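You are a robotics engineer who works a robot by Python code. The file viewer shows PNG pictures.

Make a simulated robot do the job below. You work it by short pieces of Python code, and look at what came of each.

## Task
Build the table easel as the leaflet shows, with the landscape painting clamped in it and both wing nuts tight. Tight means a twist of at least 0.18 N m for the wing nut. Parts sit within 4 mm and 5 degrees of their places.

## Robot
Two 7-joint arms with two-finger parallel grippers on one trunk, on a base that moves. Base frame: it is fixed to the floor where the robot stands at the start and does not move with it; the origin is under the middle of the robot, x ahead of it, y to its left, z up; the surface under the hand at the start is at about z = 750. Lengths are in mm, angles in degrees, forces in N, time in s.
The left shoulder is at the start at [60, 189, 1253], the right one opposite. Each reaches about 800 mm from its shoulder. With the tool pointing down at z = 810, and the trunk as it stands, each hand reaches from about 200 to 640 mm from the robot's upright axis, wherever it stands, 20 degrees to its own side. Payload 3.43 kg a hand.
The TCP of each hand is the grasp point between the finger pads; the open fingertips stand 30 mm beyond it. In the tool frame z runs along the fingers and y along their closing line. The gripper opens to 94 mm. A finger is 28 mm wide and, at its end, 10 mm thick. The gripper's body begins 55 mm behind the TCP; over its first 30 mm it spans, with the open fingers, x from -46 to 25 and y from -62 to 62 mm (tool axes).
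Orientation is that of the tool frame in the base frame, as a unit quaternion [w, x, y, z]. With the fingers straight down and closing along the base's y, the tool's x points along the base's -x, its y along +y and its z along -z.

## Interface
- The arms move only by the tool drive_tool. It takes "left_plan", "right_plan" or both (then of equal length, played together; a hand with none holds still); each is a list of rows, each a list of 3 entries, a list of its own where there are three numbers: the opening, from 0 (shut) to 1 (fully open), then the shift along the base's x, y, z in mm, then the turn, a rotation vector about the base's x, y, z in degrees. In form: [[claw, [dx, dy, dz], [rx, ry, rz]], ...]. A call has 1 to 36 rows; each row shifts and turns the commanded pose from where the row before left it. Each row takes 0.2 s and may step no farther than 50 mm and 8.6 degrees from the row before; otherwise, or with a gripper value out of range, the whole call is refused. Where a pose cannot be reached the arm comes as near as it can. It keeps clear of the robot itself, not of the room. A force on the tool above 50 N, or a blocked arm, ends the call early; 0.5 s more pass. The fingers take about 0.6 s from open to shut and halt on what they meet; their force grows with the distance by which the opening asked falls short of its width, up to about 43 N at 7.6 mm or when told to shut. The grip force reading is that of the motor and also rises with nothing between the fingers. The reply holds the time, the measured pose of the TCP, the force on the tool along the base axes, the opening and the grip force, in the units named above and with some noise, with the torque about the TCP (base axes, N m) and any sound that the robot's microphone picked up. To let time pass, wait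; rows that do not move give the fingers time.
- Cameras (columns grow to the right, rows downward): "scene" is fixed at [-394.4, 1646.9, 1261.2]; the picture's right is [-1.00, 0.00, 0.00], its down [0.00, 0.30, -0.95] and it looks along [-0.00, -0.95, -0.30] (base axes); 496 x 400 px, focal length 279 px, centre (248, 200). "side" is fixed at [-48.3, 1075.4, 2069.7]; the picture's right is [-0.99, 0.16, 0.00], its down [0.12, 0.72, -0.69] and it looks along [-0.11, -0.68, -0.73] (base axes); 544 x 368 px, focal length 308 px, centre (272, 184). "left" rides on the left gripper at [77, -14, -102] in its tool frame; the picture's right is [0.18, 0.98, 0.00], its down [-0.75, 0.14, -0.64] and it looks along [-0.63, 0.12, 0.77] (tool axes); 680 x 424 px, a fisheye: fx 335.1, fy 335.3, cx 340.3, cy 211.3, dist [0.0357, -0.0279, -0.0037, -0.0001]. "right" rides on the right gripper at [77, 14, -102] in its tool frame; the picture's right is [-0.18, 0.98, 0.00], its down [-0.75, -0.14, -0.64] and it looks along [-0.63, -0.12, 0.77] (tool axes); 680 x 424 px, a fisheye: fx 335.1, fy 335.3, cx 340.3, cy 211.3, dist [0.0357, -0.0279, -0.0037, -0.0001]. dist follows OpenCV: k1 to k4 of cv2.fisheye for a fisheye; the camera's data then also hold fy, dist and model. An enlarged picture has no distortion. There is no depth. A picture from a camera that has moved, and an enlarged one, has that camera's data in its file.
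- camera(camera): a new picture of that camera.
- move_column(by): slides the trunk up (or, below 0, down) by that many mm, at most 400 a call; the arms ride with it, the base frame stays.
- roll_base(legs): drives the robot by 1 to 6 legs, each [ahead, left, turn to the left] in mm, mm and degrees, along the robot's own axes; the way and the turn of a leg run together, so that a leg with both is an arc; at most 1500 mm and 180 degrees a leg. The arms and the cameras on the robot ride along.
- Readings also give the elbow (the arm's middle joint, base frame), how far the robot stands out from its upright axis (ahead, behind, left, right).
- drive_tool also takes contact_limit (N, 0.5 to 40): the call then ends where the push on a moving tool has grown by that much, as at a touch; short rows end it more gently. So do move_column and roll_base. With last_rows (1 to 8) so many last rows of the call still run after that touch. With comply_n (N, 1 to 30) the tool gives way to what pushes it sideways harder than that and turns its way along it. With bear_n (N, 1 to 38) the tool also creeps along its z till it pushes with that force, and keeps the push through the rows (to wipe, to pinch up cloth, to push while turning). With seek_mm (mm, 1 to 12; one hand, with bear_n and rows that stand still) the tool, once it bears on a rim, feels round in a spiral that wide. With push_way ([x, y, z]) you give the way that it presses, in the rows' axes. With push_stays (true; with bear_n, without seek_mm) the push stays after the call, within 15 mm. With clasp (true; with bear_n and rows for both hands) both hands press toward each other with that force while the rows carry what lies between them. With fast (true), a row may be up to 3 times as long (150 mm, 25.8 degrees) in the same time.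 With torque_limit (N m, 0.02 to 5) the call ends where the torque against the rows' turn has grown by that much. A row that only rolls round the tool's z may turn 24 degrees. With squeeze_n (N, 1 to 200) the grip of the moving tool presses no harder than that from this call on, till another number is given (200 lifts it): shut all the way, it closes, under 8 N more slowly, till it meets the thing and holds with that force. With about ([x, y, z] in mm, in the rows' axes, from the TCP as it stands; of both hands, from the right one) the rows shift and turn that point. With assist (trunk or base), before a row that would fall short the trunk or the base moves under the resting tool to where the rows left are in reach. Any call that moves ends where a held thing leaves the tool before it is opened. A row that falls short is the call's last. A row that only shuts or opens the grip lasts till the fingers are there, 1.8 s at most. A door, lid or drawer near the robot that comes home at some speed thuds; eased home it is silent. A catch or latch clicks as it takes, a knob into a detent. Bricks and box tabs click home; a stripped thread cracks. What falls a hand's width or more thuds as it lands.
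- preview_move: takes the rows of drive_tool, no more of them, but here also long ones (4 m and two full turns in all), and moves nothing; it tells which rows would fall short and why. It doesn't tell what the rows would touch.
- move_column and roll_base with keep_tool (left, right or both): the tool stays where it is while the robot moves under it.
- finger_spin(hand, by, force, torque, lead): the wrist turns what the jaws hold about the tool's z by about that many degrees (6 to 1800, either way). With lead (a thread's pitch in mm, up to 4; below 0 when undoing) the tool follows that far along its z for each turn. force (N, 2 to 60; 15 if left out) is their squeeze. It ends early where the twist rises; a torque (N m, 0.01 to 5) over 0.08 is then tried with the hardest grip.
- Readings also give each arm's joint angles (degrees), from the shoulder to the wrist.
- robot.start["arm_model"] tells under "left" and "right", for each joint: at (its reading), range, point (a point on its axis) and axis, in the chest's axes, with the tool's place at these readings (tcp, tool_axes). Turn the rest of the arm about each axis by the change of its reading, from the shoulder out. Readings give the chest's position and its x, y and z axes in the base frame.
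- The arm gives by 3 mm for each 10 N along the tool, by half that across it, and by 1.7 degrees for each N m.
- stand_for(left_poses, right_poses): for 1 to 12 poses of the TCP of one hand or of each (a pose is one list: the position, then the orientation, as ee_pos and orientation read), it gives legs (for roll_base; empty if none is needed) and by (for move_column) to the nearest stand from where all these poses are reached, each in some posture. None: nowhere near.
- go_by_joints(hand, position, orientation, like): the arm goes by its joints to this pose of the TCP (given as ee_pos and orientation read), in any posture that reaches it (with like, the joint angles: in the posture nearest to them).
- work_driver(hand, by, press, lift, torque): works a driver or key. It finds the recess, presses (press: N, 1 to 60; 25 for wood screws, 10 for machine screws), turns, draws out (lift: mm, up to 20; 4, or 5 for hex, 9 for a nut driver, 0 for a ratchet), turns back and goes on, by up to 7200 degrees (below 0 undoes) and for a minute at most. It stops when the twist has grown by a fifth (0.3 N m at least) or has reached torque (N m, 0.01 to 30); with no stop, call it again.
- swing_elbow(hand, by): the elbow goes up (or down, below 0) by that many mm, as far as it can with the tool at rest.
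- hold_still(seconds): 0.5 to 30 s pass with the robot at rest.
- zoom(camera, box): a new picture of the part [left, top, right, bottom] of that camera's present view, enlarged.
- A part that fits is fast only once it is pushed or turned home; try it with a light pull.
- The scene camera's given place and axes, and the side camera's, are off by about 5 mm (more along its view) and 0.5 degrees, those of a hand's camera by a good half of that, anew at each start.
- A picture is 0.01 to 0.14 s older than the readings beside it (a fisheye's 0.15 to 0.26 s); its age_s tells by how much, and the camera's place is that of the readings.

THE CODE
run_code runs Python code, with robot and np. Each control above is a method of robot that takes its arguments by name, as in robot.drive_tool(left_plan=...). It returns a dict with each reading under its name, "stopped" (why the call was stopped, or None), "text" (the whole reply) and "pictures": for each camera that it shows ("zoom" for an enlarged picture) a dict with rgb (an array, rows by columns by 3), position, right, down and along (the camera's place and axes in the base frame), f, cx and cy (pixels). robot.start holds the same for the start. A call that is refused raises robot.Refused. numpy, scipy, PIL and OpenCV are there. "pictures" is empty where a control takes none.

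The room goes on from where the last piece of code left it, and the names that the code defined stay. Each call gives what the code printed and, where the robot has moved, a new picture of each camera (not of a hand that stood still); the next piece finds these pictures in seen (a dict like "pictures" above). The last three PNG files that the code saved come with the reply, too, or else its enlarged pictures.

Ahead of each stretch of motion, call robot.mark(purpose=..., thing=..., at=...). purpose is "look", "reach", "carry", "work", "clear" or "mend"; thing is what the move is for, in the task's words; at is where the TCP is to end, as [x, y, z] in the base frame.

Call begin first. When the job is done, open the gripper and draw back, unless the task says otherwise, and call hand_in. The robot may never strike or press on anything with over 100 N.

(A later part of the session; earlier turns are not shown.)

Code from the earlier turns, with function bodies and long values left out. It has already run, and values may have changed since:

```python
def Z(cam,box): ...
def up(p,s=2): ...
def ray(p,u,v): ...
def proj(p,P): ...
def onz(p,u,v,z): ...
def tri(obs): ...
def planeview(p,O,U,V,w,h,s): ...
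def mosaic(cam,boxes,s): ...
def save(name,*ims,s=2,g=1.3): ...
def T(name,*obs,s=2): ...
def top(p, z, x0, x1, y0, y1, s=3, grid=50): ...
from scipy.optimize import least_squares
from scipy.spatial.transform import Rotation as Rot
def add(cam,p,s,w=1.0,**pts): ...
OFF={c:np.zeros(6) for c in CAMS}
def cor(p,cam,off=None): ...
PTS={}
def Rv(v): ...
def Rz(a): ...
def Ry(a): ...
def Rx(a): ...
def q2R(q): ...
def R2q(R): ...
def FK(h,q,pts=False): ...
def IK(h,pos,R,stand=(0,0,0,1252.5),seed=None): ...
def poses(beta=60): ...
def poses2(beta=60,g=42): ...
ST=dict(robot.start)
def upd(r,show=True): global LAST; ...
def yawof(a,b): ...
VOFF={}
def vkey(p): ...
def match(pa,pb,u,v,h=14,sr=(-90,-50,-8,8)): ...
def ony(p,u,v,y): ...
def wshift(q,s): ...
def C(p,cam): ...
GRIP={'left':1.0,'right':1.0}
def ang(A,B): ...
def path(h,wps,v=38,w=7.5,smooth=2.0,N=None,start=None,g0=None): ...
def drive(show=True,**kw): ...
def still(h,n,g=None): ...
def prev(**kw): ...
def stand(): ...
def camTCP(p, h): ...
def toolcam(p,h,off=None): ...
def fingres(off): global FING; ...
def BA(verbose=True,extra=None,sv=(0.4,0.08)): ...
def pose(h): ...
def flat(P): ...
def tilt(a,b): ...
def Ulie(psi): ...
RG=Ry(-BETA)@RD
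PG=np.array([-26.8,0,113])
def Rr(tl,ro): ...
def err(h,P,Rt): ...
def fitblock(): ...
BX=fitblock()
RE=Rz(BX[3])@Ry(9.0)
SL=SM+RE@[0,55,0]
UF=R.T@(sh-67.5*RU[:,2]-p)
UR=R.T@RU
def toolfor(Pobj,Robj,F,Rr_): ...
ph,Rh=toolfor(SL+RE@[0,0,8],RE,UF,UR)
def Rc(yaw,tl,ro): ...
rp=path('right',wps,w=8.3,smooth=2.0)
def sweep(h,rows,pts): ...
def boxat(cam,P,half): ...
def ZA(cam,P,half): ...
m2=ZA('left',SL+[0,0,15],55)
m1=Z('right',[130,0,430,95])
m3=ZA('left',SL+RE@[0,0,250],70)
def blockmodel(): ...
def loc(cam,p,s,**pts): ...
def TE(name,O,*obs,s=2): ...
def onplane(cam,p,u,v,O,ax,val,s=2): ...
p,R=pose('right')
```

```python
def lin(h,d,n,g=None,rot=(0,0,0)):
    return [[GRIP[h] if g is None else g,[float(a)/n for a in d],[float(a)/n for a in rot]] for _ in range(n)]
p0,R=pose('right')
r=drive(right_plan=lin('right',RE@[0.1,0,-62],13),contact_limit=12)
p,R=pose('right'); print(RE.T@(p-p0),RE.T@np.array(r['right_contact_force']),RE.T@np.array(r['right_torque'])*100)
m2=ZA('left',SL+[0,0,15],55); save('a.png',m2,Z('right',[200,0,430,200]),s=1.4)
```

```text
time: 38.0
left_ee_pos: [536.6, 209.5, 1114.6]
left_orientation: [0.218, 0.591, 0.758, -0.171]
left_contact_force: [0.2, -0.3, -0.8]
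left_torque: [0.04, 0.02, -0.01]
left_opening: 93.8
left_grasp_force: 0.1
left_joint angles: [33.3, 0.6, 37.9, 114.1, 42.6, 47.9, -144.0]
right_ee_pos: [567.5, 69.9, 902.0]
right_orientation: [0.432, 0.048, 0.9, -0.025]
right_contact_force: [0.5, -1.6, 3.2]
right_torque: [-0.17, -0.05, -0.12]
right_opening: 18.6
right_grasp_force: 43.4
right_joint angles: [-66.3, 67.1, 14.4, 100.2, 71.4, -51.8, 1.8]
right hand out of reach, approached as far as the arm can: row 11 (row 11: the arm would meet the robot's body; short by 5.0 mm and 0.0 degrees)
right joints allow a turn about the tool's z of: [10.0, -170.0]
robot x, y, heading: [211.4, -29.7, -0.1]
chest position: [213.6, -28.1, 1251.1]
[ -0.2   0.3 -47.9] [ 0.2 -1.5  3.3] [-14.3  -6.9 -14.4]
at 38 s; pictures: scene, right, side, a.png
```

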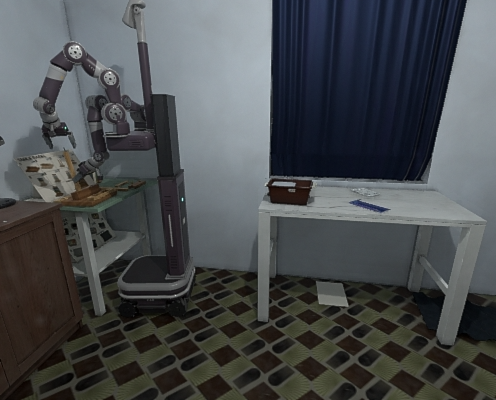

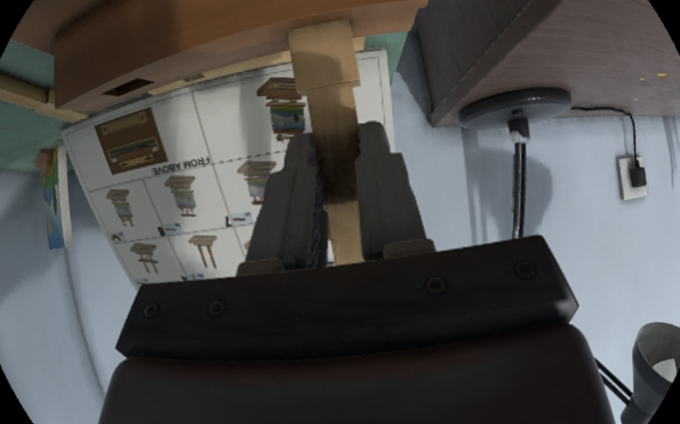

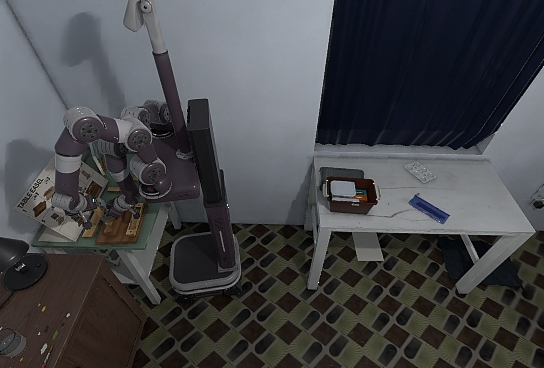

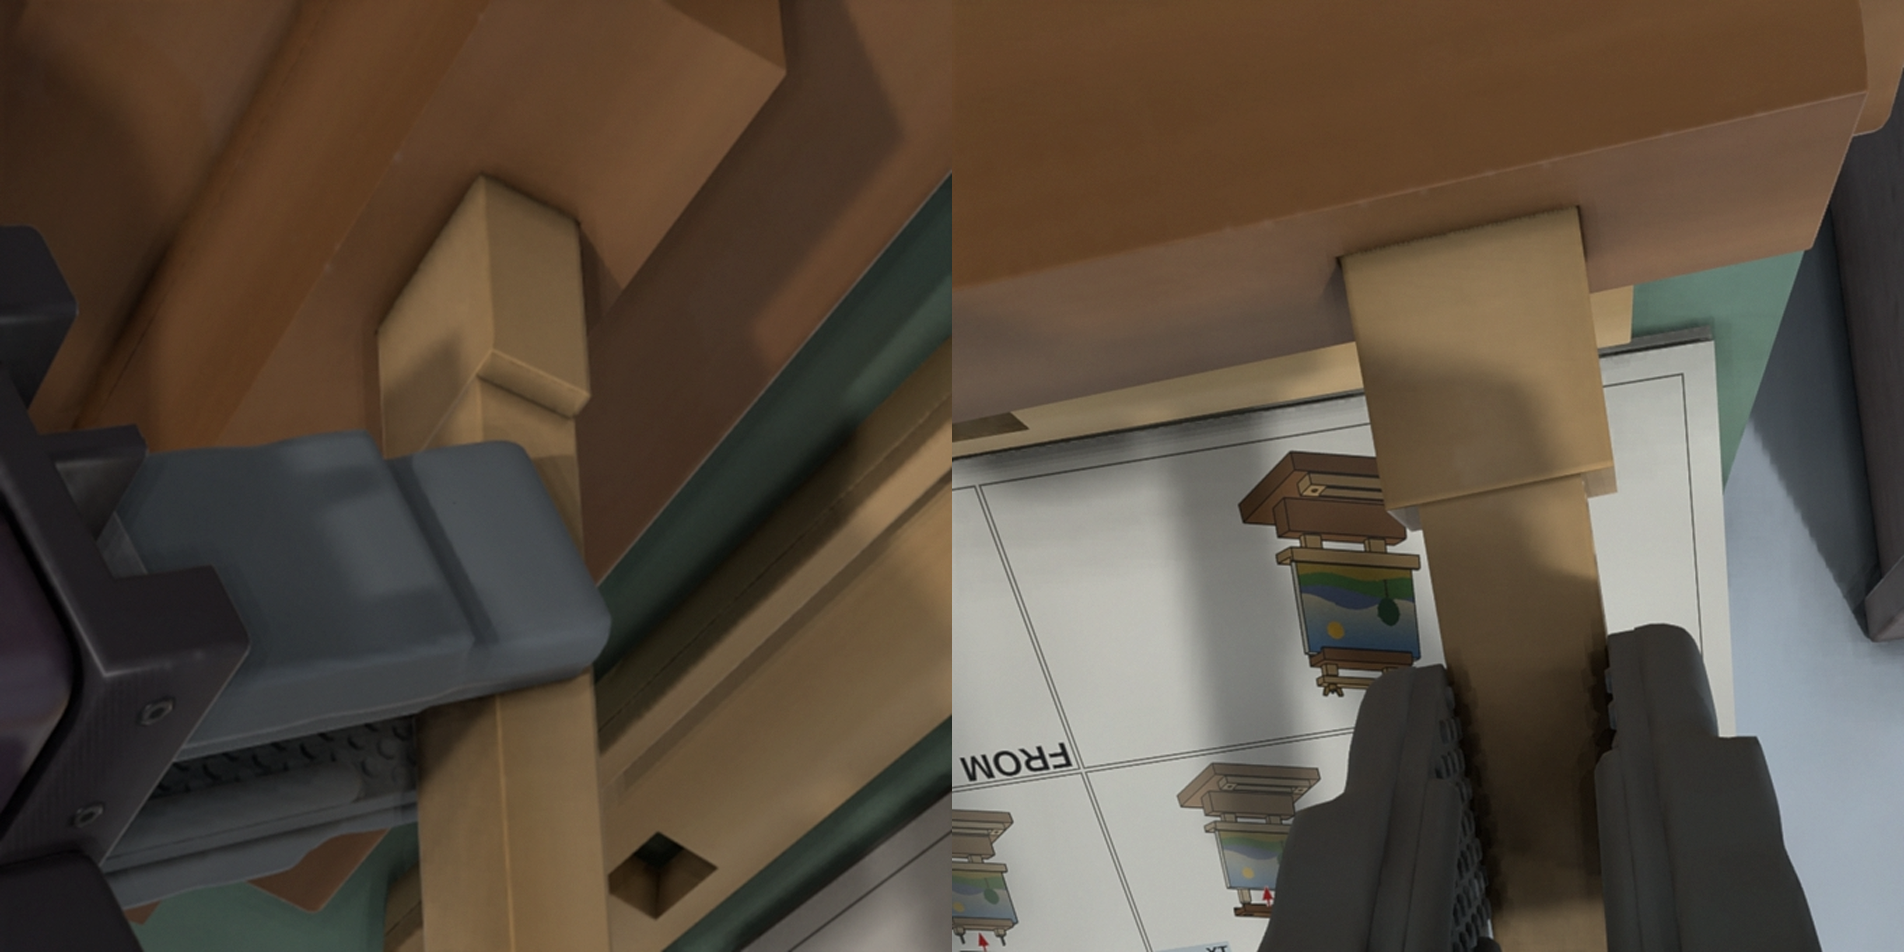

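```python
print(robot.preview_move(right_plan=lin('right',RE@[0,0,-12],4))['text'])
print(r['text'])
for dz in (0,-60,60,120):
    s=list(stand()); s[3]+=dz
    q,e=IK('right',p+RE@[0,0,-10],R,s,ST['right_joint angles']); print(dz,np.round(q),FK('right',q,True)[2][[2,3,5]])
print(FK('right',ST['right_joint angles'],True)[2])
```

```text
right hand would fall short: row 2, 3, 4 (row 2: the arm would meet the robot's body; short by 3.0 mm and 0.0 degrees; the last pose is in reach with the trunk moved by -150.0 mm; with assist the robot looks for a place from which the rows are in reach)
time: 38.0
left_ee_pos: [536.6, 209.5, 1114.6]
left_orientation: [0.218, 0.591, 0.758, -0.171]
left_contact_force: [0.2, -0.3, -0.8]
left_torque: [0.04, 0.02, -0.01]
left_opening: 93.8
left_grasp_force: 0.1
left_joint angles: [33.3, 0.6, 37.9, 114.1, 42.6, 47.9, -144.0]
left_elbow: [378.2, 230.6, 1512.5]
right_ee_pos: [567.5, 69.9, 902.0]
right_orientation: [0.432, 0.048, 0.9, -0.025]
right_contact_force: [0.5, -1.6, 3.2]
right_torque: [-0.17, -0.05, -0.12]
right_opening: 18.6
right_grasp_force: 43.4
right_joint angles: [-66.3, 67.1, 14.4, 100.2, 71.4, -51.8, 1.8]
right_elbow: [396.9, 62.2, 1303.0]
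right hand out of reach, approached as far as the arm can: row 11 (row 11: the arm would meet the robot's body; short by 5.0 mm and 0.0 degrees)
right joints allow a turn about the tool's z of: [10.0, -170.0]
trunk travel left (down, up): [-825.0, 165.0]
robot x, y, heading: [211.4, -29.7, -0.1]
stands out: [388.0, 251.0, 403.0, 274.0]
chest position: [213.6, -28.1, 1251.1]
chest axes: [[1.0, -0.0002, -0.0008], [0.0002, 1.0, -0.0013], [0.0008, 0.0013, 1.0]]
0 [-66.  65.  22.  94.  72. -51.   1.] [[ 115.8  -55.9   67.3]
 [ 180.2   90.8   39.8]
 [ 192.9  118.2 -231.2]]
-60 [-66.  52.  26. 100.  75. -50.  -4.] [[ 108.3  -73.1   98.2]
 [ 173.6   75.7   97.4]
 [ 192.9  118.2 -171.2]]
60 [-66.  77.  20.  84.  72. -52.   2.] [[ 120.2  -46.    35.7]
 [ 181.6   93.8  -19.9]
 [ 192.9  118.2 -291.2]]
120 [-66.  89.  20.  70.  73. -51.  -1.] [[ 121.7  -42.5    3.7]
 [ 177.5   84.5  -81.1]
 [ 192.9  118.2 -351.2]]
[[  58.2 -187.9  -99.4]
 [  58.  -187.9    0.6]
 [ 116.7  -53.9   62.4]
 [ 181.9   94.6   51.5]
 [ 194.9  123.9  -36. ]
 [ 193.1  118.8 -219.9]
 [ 247.4  112.6 -263.6]]
at 38 s; pictures: scene, side
```

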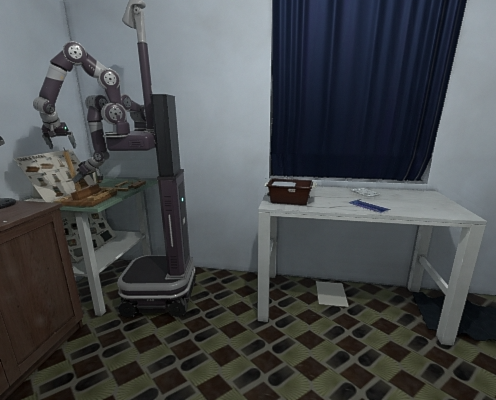

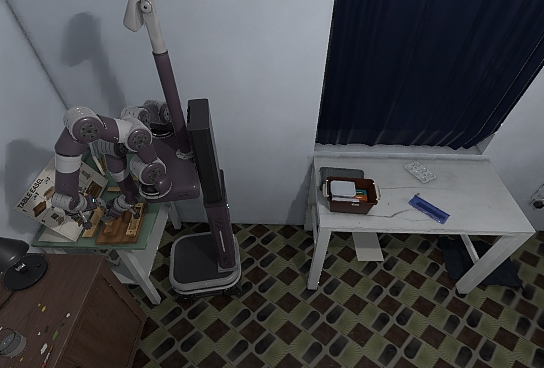

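```python
for d in ([0,0,-10],[-0.5,0,-10],[-0.8,-0.4,-10],[-1.2,-0.8,-10]):
    print(d,robot.preview_move(right_plan=lin('right',d,5))['text'][:110])
```

```text
[0, 0, -10] every row is in reach
[-0.5, 0, -10] every row is in reach
[-0.8, -0.4, -10] every row is in reach
[-1.2, -0.8, -10] every row is in reach
at 38 s; pictures: scene, side
```

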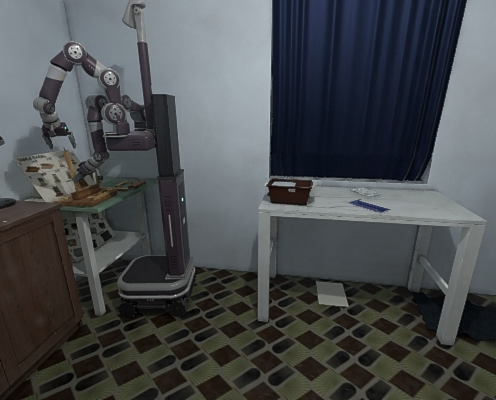

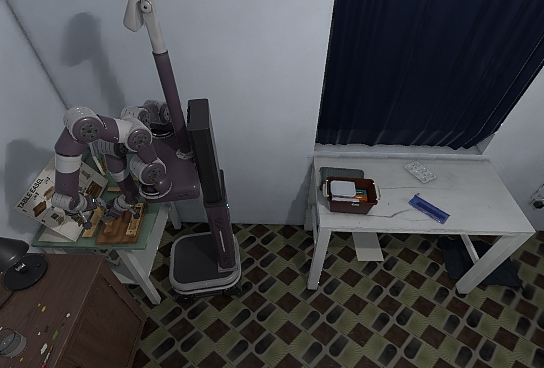

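```python
robot.mark(purpose='work',thing='upright',at=[float(a) for a in p+RE@[0,0,-4]])
r=drive(right_plan=lin('right',[-1.3,-0.7,-12],5),contact_limit=14)
p,R=pose('right'); print(RE.T@(p-p0),RE.T@np.array(r['right_contact_force']),RE.T@np.array(r['right_torque'])*100)
m2=ZA('left',SL+[0,0,15],55); m1=Z('right',[200,0,430,200]); save('a.png',m2,m1,s=1.4)
```

```text
time: 39.2
left_ee_pos: [536.4, 209.4, 1114.7]
left_orientation: [0.218, 0.591, 0.758, -0.171]
left_contact_force: [0.4, -0.6, 0.1]
left_torque: [0.0, 0.0, 0.03]
left_opening: 93.8
left_grasp_force: 0.1
left_joint angles: [33.3, 0.6, 37.9, 114.1, 42.6, 47.9, -144.0]
right_ee_pos: [567.5, 69.9, 901.9]
right_orientation: [0.432, 0.048, 0.9, -0.025]
right_contact_force: [0.4, -2.4, 3.3]
right_torque: [-0.14, -0.08, -0.13]
right_opening: 18.6
right_grasp_force: 43.3
right_joint angles: [-66.3, 67.1, 14.3, 100.2, 71.4, -51.8, 1.8]
right joints allow a turn about the tool's z of: [0.0, -170.0]
robot x, y, heading: [211.4, -29.7, -0.1]
chest position: [213.4, -28.3, 1251.0]
[ -0.2   0.3 -47.9] [ 0.1 -2.3  3.4] [-10.8  -9.5 -14.9]
at 39 s; pictures: scene, side, a.png
```

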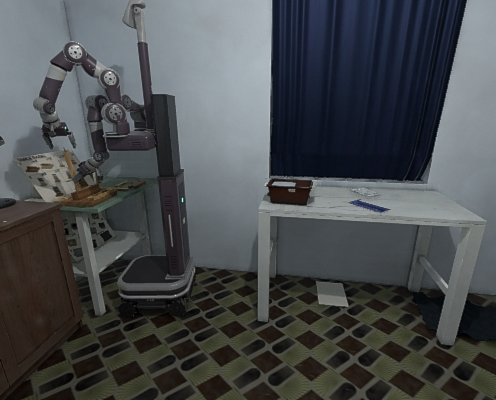

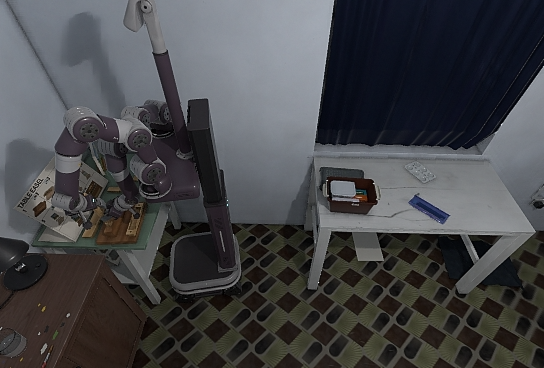

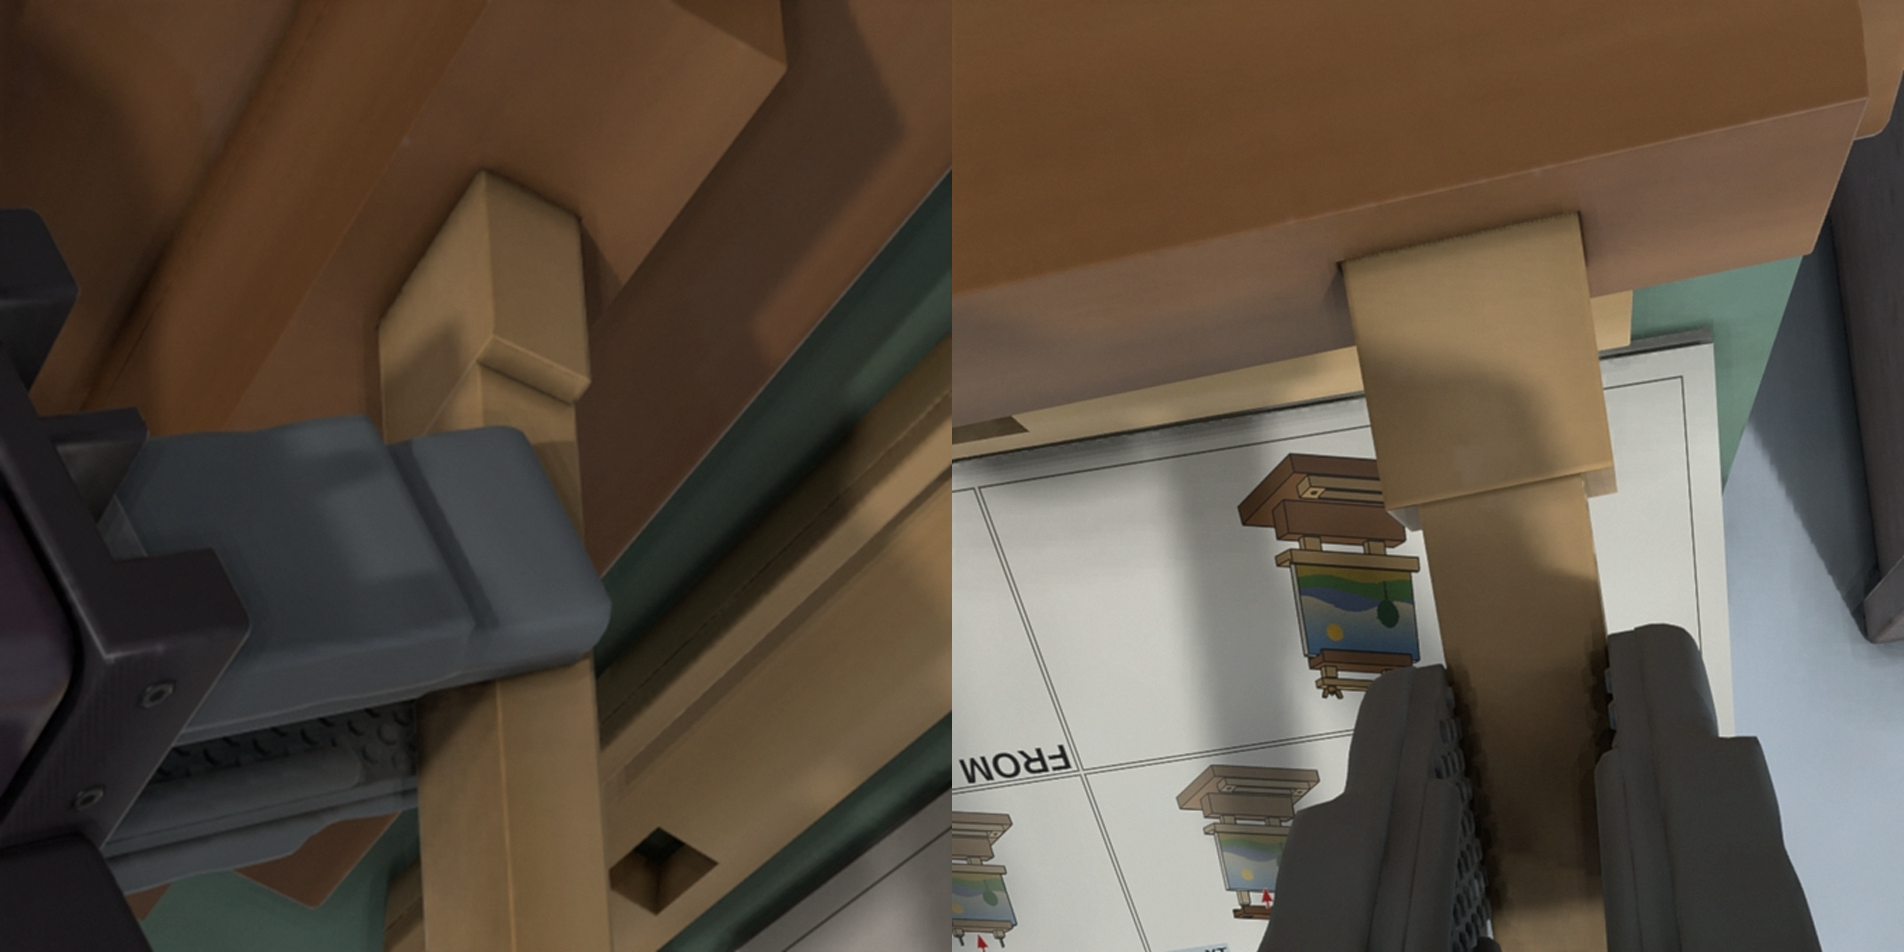

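```python
r=upd(robot.move_column(by=-8,contact_limit=12))
p,R=pose('right'); print(RE.T@(p-p0),RE.T@np.array(r['right_contact_force']),RE.T@np.array(r['right_torque'])*100)
m2=ZA('left',SL+[0,0,15],55); m1=Z('right',[200,0,430,200]); save('a.png',m2,m1,s=1.4)
```

```text
time: 40.3
left_ee_pos: [536.2, 209.4, 1110.8]
left_orientation: [0.218, 0.59, 0.758, -0.172]
left_contact_force: [0.5, 0.4, 0.2]
left_torque: [-0.03, 0.03, 0.0]
left_opening: 93.8
left_grasp_force: 0.1
left_joint angles: [33.3, 0.9, 38.6, 113.8, 43.0, 47.4, -144.6]
right_ee_pos: [567.8, 70.0, 901.8]
right_orientation: [0.433, 0.049, 0.9, -0.026]
right_contact_force: [-0.2, 0.2, -1.5]
right_torque: [-0.09, -0.01, 0.02]
right_opening: 18.6
right_grasp_force: 42.9
right_joint angles: [-66.3, 67.3, 14.4, 100.0, 71.5, -51.9, 1.8]
robot x, y, heading: [211.4, -29.7, -0.1]
chest position: [213.6, -27.6, 1251.5]
stopped: the force on the tool changed by as much as was asked; the commanded pose is now the measured one
[  0.5   0.4 -47.1] [ 0.   0.2 -1.5] [-9.  -2.   0.6]
at 40 s; pictures: scene, left, side, a.png
```

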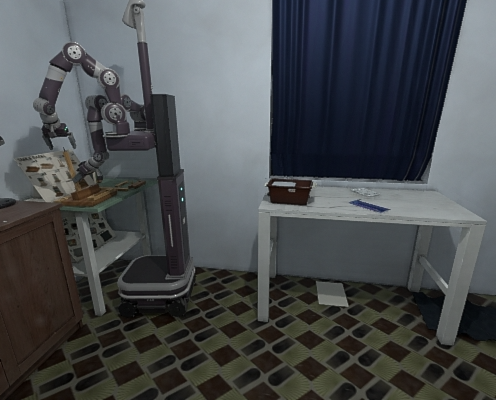

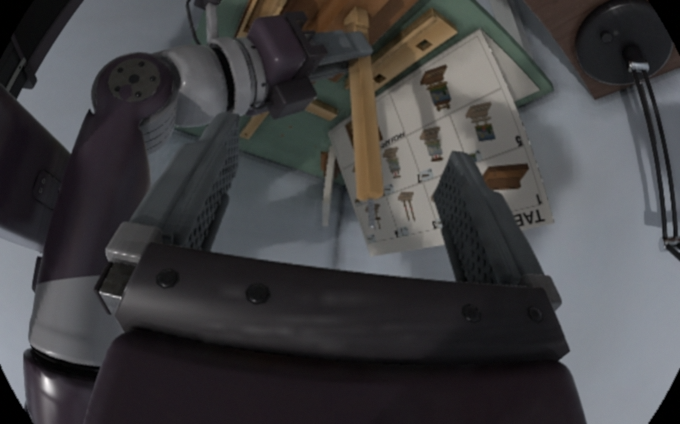

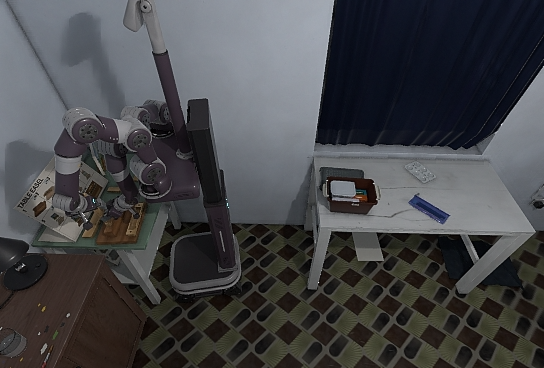

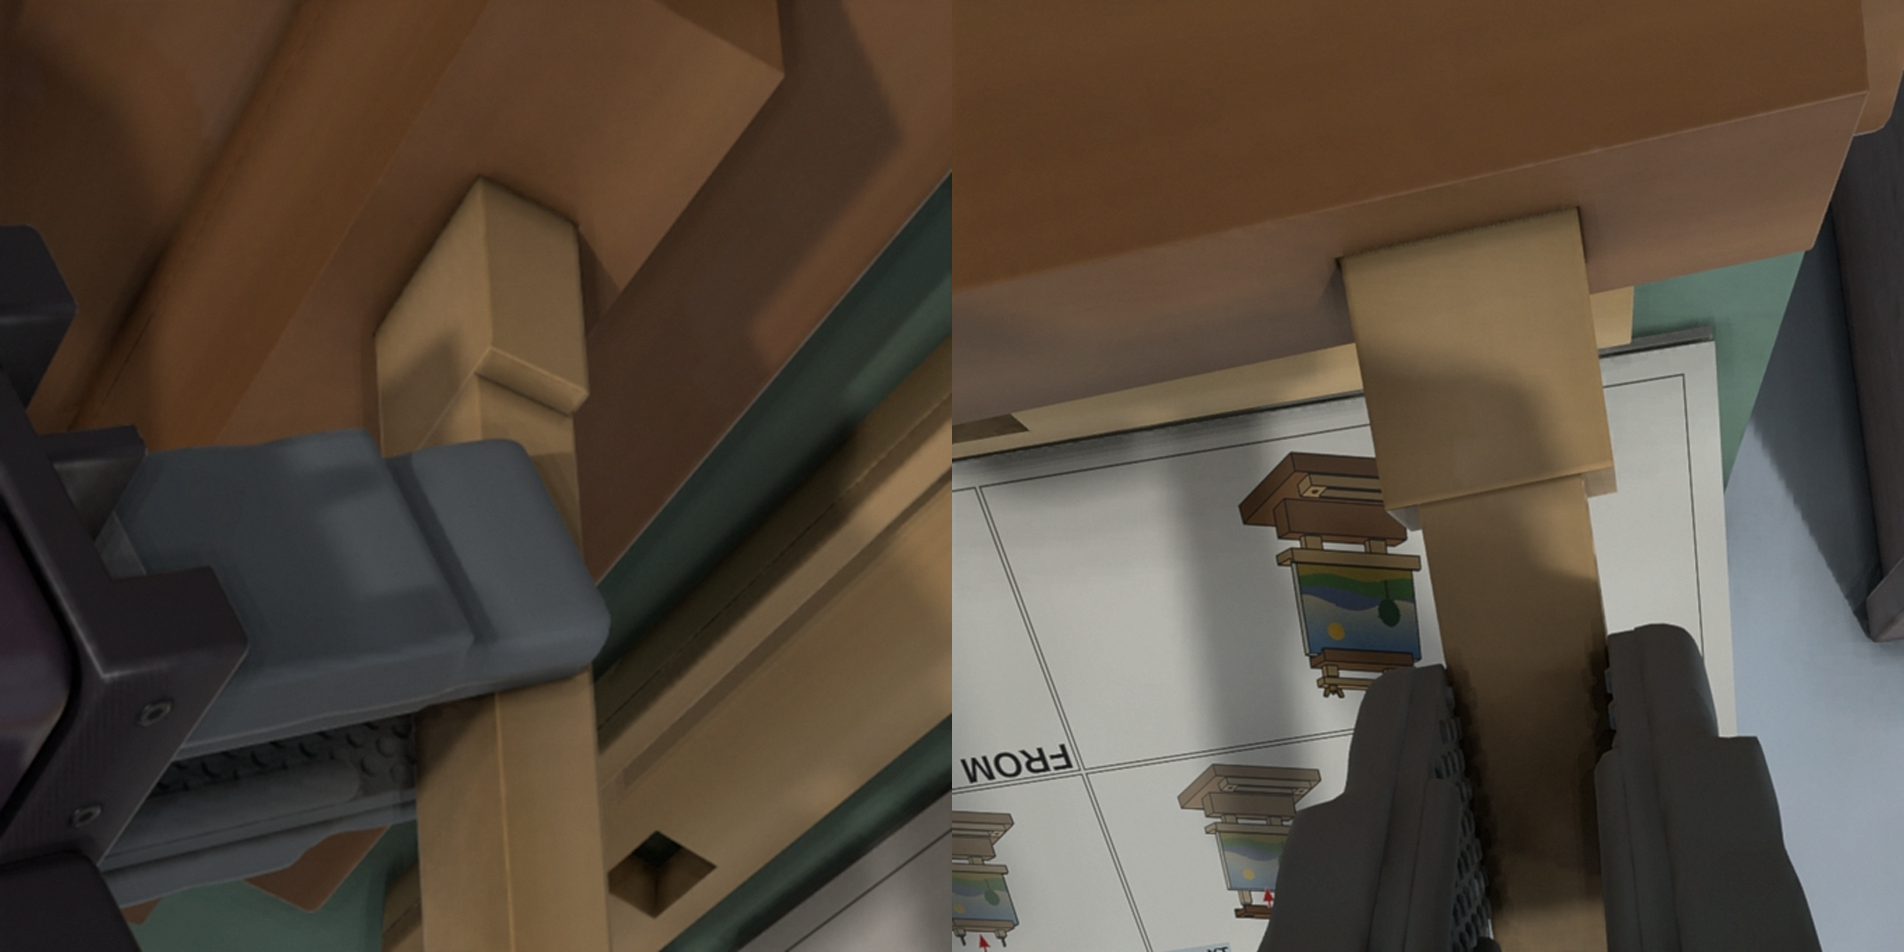

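```python
SEAT=RE.T@(p-SL); print(SEAT)
sh1=(PTS['u1sR']+PTS['u1sL'])/2; d=sh1-PTS['st1']; psi1=np.degrees(np.arctan2(d[1],d[0])); sh1[2]=758
RU=Ulie(psi1); foot1=sh1-67.5*RU[:,2]; pg=foot1+RU@PG; Rg=RU@RG; hov=pg-65*Rg[:,2]; print(psi1,pg,hov)
p,R=pose('right')
wps=[(p+RE@[-10,0,25],Rc(-6.4,45,0),0.43,25),(p+RE@[-34,0,50],Rc(-6.4,37,0),0.43,25),([535,-40,950],Rc(-8,34,45)),([525,-140,915],Rc(-10,31,110)),(hov,Rg,0.43)]
rp=path('right',wps,w=8.4,smooth=1.5,g0=0.43); print(len(rp))
print(robot.preview_move(right_plan=rp)['text'])
print(robot.preview_move(right_plan=rp+lin('right',pg-hov,3))['text'])
```

```text
[-26.6   2.   73.9]
-11.87458674622317 [ 561.5 -218.1  784.8] [ 529.7 -211.4  841.1]
25
every row is in reach
every row is in reach
at 40 s; pictures: scene, side
```

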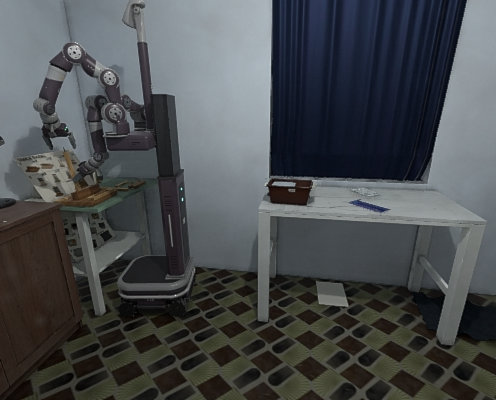

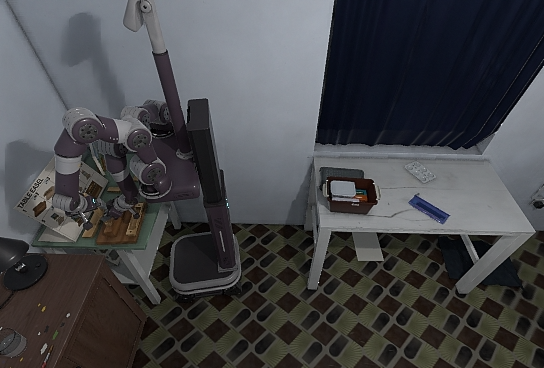

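```python
robot.mark(purpose='clear',thing='upright',at=[float(a) for a in wps[1][0]])
rp=still('right',1,0.43)+path('right',wps[:2],w=8.4,smooth=1.0,g0=0.43)
r=drive(right_plan=rp); err('right',*wps[1][:2])
m2=ZA('left',SL+RE@[0,0,120],130); save('a.png',m2)
```

```text
time: 42.1
left_ee_pos: [536.1, 209.0, 1111.1]
left_orientation: [0.218, 0.59, 0.758, -0.172]
left_contact_force: [0.6, -1.4, -0.7]
left_torque: [0.0, 0.0, -0.01]
left_opening: 93.8
left_grasp_force: 0.0
left_joint angles: [33.2, 0.9, 38.6, 113.8, 43.1, 47.4, -144.6]
right_ee_pos: [541.7, 75.8, 956.1]
right_orientation: [0.319, 0.053, 0.946, -0.017]
right_contact_force: [0.2, 0.5, -0.1]
right_torque: [-0.01, 0.02, -0.04]
right_opening: 41.0
right_grasp_force: 0.0
right_joint angles: [-64.5, 52.4, 11.5, 111.7, 76.2, -36.0, -6.6]
right joints allow a turn about the tool's z of: [220.0, -160.0]
robot x, y, heading: [211.4, -29.7, -0.1]
chest position: [215.0, -28.6, 1251.9]
err [ 0.2 -0.3  0.7] [-0.01, 0.04, 0.0]
at 42 s; pictures: scene, right, side, a.png
```

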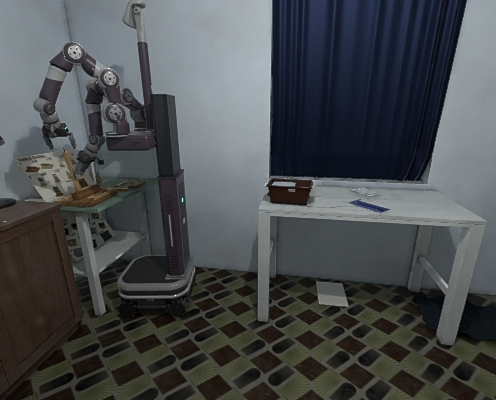

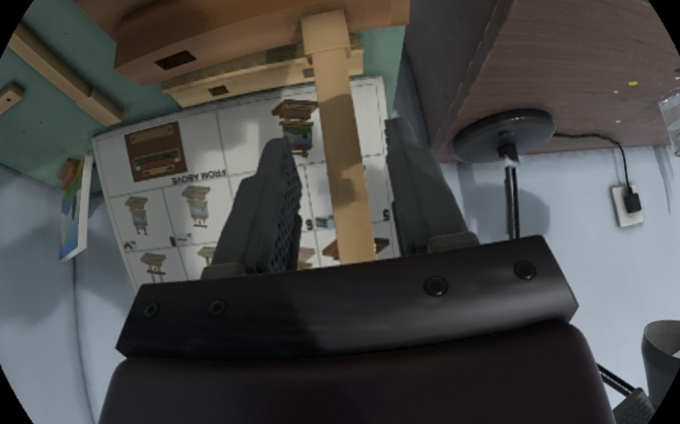

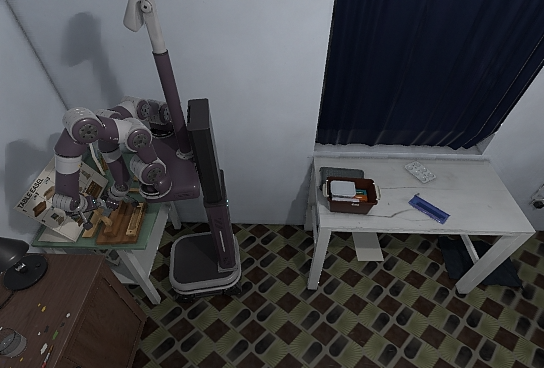

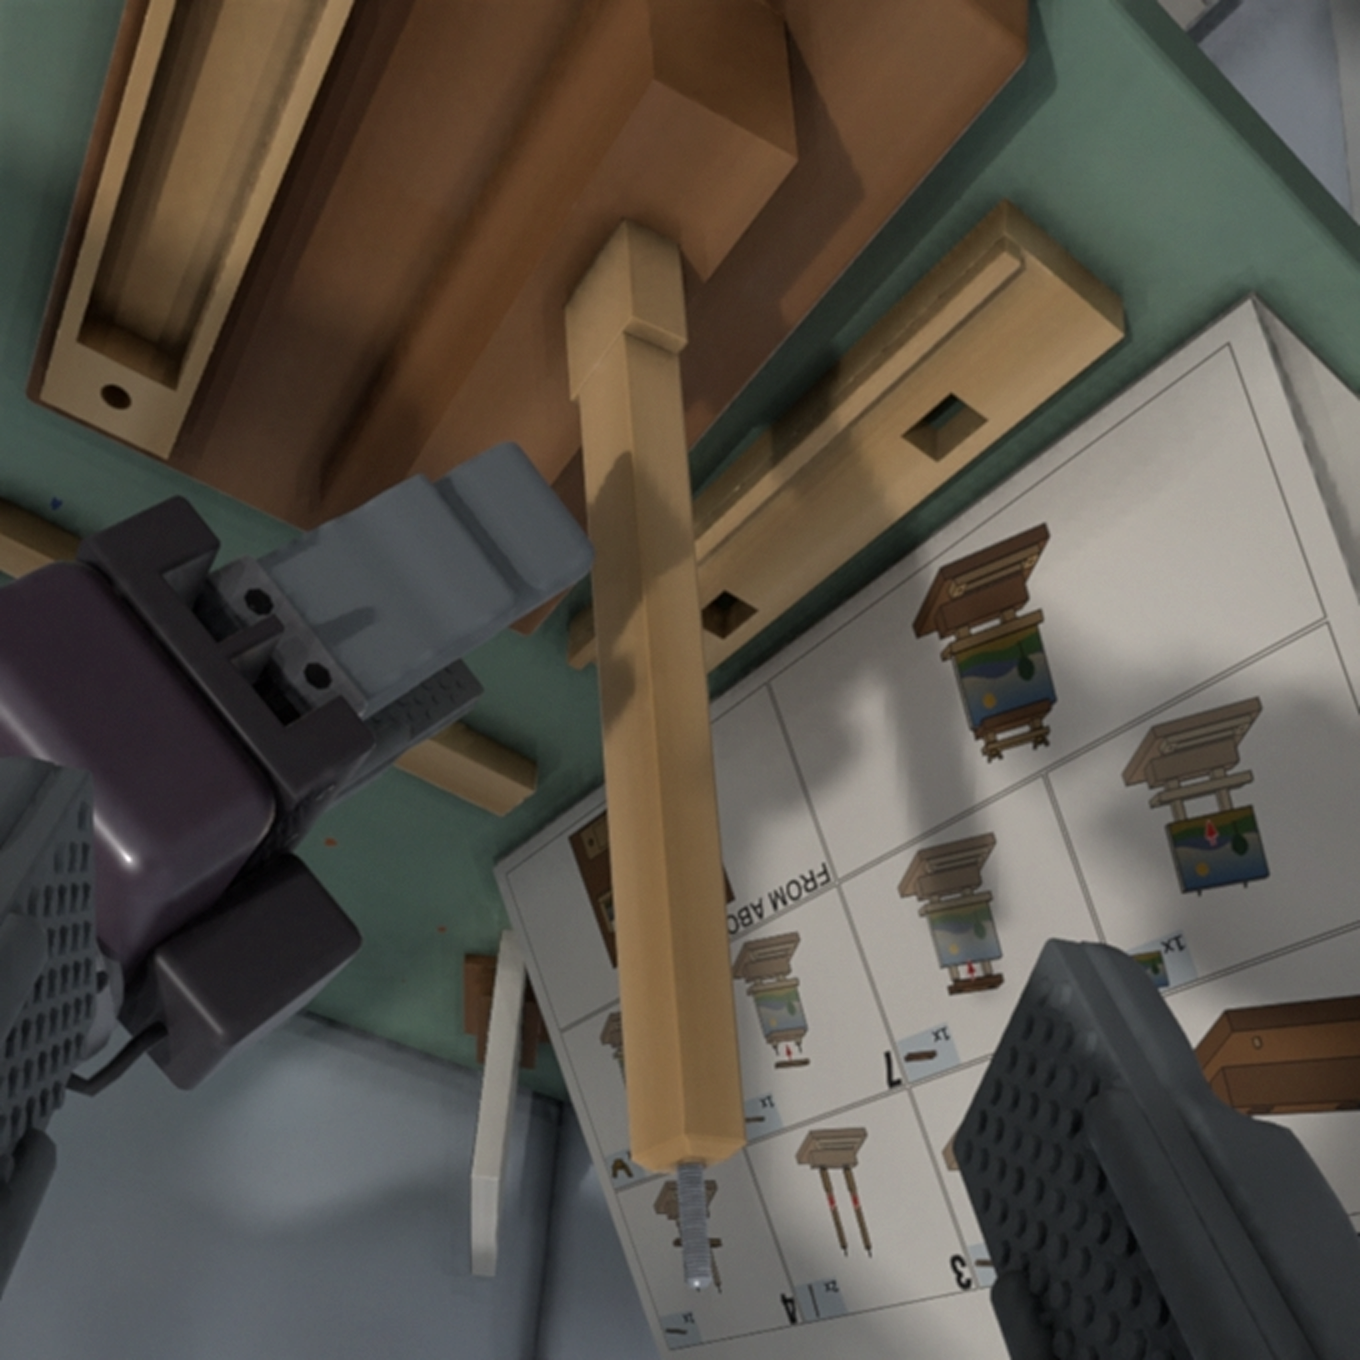

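```python
robot.mark(purpose='reach',thing='upright',at=[float(a) for a in pg])
rp=path('right',[([530,10,950],Rc(-7,36,15)),([525,-60,940],Rc(-8,34,55)),([522,-145,912],Rc(-10,31,112)),(hov,Rg,0.43)],w=8.4,smooth=1.5)
r=drive(right_plan=rp); err('right',hov,Rg)
h1=Z('right',[200,0,480,270]); save('a.png',h1)
```

```text
time: 47.1
left_ee_pos: [536.6, 208.6, 1110.4]
left_orientation: [0.218, 0.591, 0.758, -0.171]
left_contact_force: [-0.6, -0.7, 0.4]
left_torque: [-0.01, 0.01, 0.0]
left_opening: 93.8
left_grasp_force: 0.0
left_joint angles: [33.4, 0.9, 38.6, 113.8, 43.0, 47.5, -144.7]
right_ee_pos: [529.3, -212.5, 842.6]
right_orientation: [0.028, 0.962, -0.1, 0.254]
right_contact_force: [-0.1, -0.6, -0.2]
right_torque: [-0.03, 0.01, 0.03]
right_opening: 41.0
right_grasp_force: 0.1
right_joint angles: [-9.8, 69.3, 27.8, 121.5, 11.6, -66.9, -165.5]
right joints allow a turn about the tool's z of: [330.0, 0.0]
robot x, y, heading: [211.4, -29.7, -0.1]
chest position: [213.6, -30.0, 1251.4]
err [-0.4  3.  -2.1] [-0.06, -0.42, 0.04]
at 47 s; pictures: scene, right, side, a.png
```

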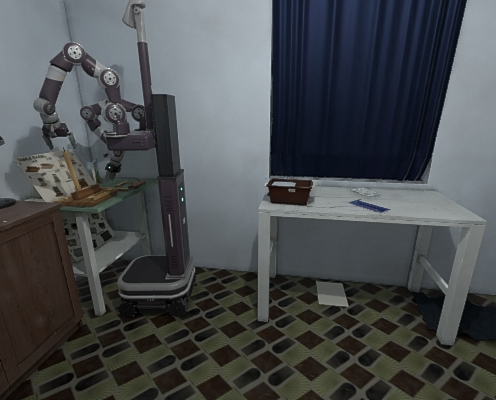

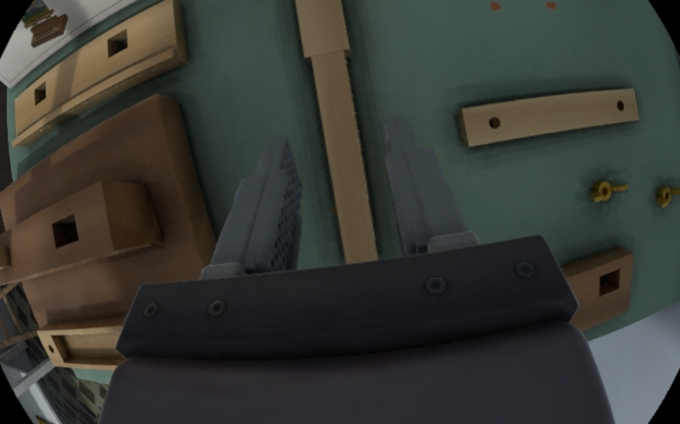

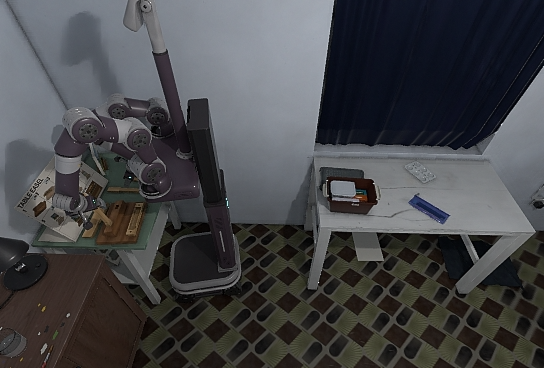

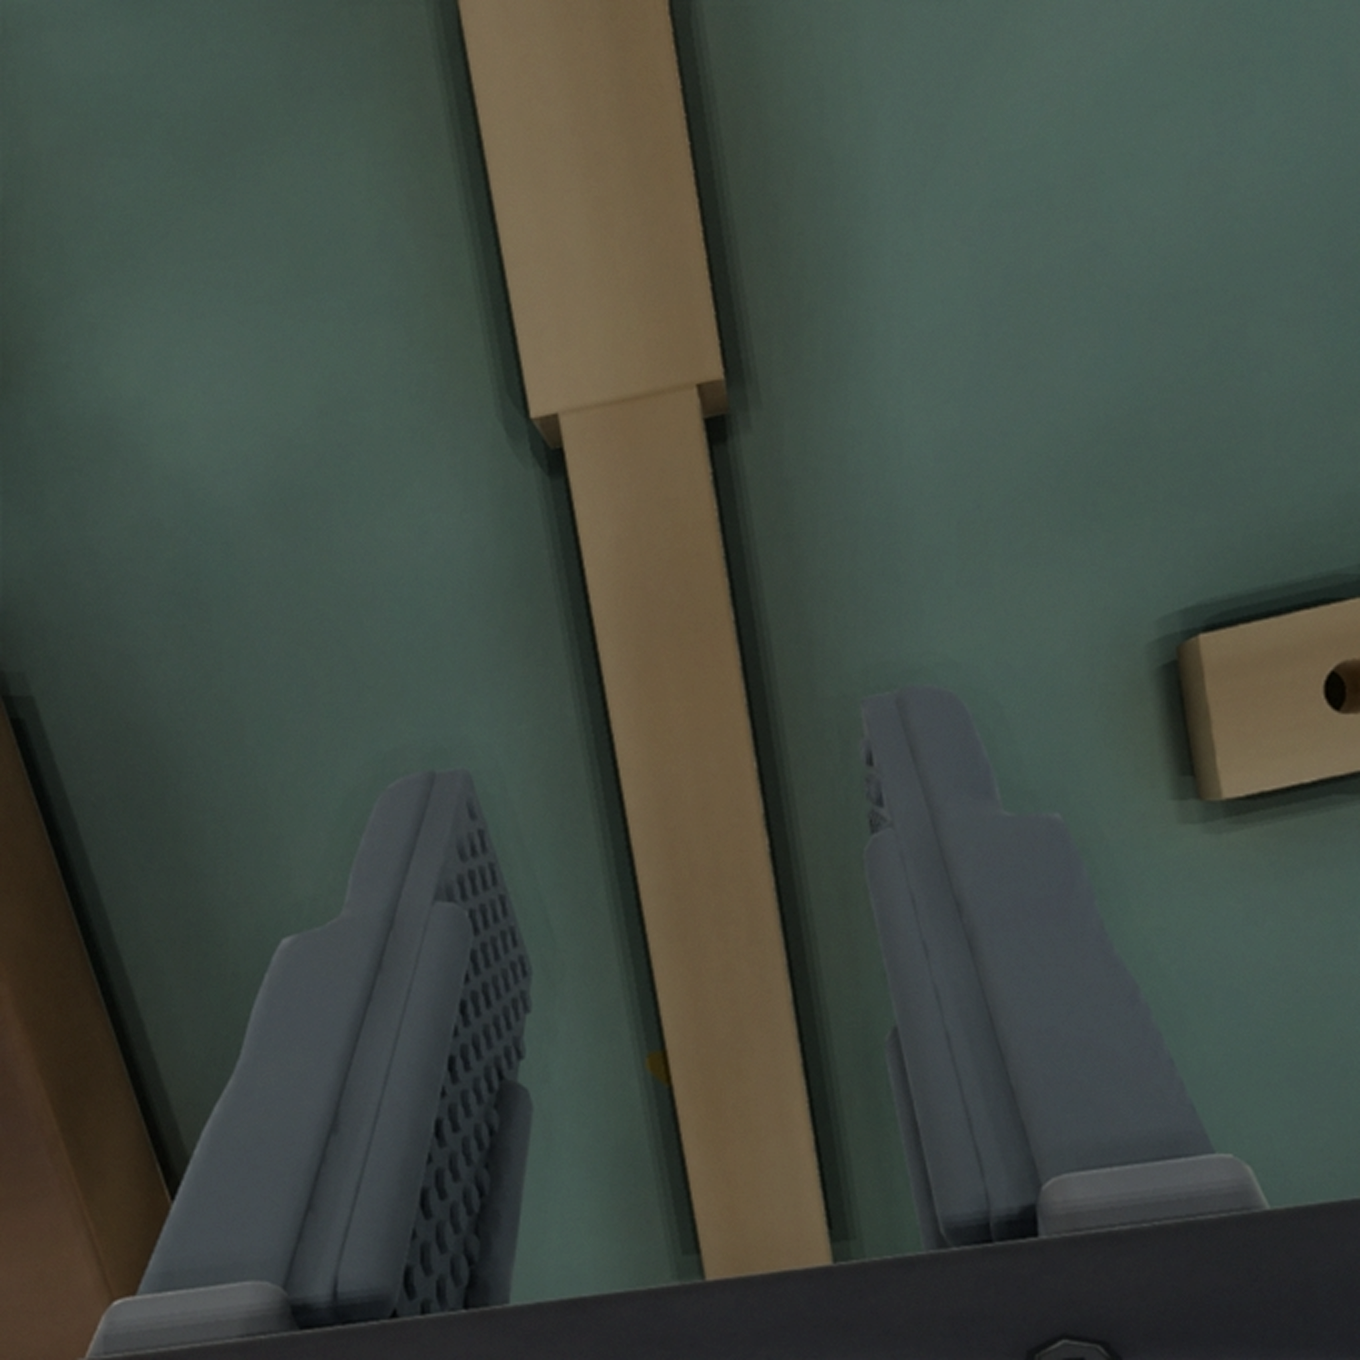

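```python
nz=Z('right',[575,160,679,230])
c=cor(h1,'right')
E=[onz(c,u/2,v/2,766) for u,v in[(559,413),(697,384),(706,1279),(832,1264)]]
m0=(E[0]+E[1])/2; m1_=(E[2]+E[3])/2; d=m0-m1_; psi1=np.degrees(np.arctan2(d[1],d[0])); print(m0,psi1,np.linalg.norm(E[0]-E[1]))
RU=Ulie(psi1); foot1=np.array([m0[0],m0[1],758])-67.5*RU[:,2]; pg=foot1+RU@PG; Rg=RU@RG; print(pg)
robot.mark(purpose='reach',thing='upright',at=[float(a) for a in pg])
rp=path('right',[(pg-25*Rg[:,2],Rg,0.4),(pg,Rg,0.4,14)],v=25,smooth=1.5)+still('right',2,0.0)
r=drive(right_plan=rp)
err('right',pg,Rg)
k1=Z('right',[230,0,430,110]); save('a.png',k1); save('b.png',nz)
```

```text
[ 606.4 -228.3  766. ] -11.824367307756118 20.00189477724459
[ 561.9 -218.9  784.8]
time: 49.1
left_ee_pos: [536.6, 208.5, 1110.3]
left_orientation: [0.218, 0.591, 0.758, -0.171]
left_contact_force: [0.3, 0.5, -0.2]
left_mean force: [0.05, -0.4, -0.1]
left_torque: [0.01, -0.04, -0.03]
left_opening: 93.8
left_grasp_force: 0.0
left_joint angles: [33.4, 0.9, 38.6, 113.8, 43.0, 47.5, -144.7]
right_ee_pos: [561.7, -217.7, 783.9]
right_orientation: [0.029, 0.96, -0.101, 0.259]
right_contact_force: [-0.7, -0.3, 2.5]
right_mean force: [0.37, -0.37, 2.05]
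right_torque: [0.03, 0.0, -0.01]
right_opening: 18.9
right_grasp_force: 43.1
right_joint angles: [-7.0, 79.2, 24.8, 107.8, 10.9, -61.2, -168.8]
right joints allow a turn about the tool's z of: [340.0, 0.0]
robot x, y, heading: [211.4, -29.7, -0.1]
chest position: [213.5, -30.0, 1251.4]
err [ 0.1 -1.4  0.9] [0.21, 0.37, 0.15]
at 49 s; pictures: scene, right, side, a.png, b.png
```

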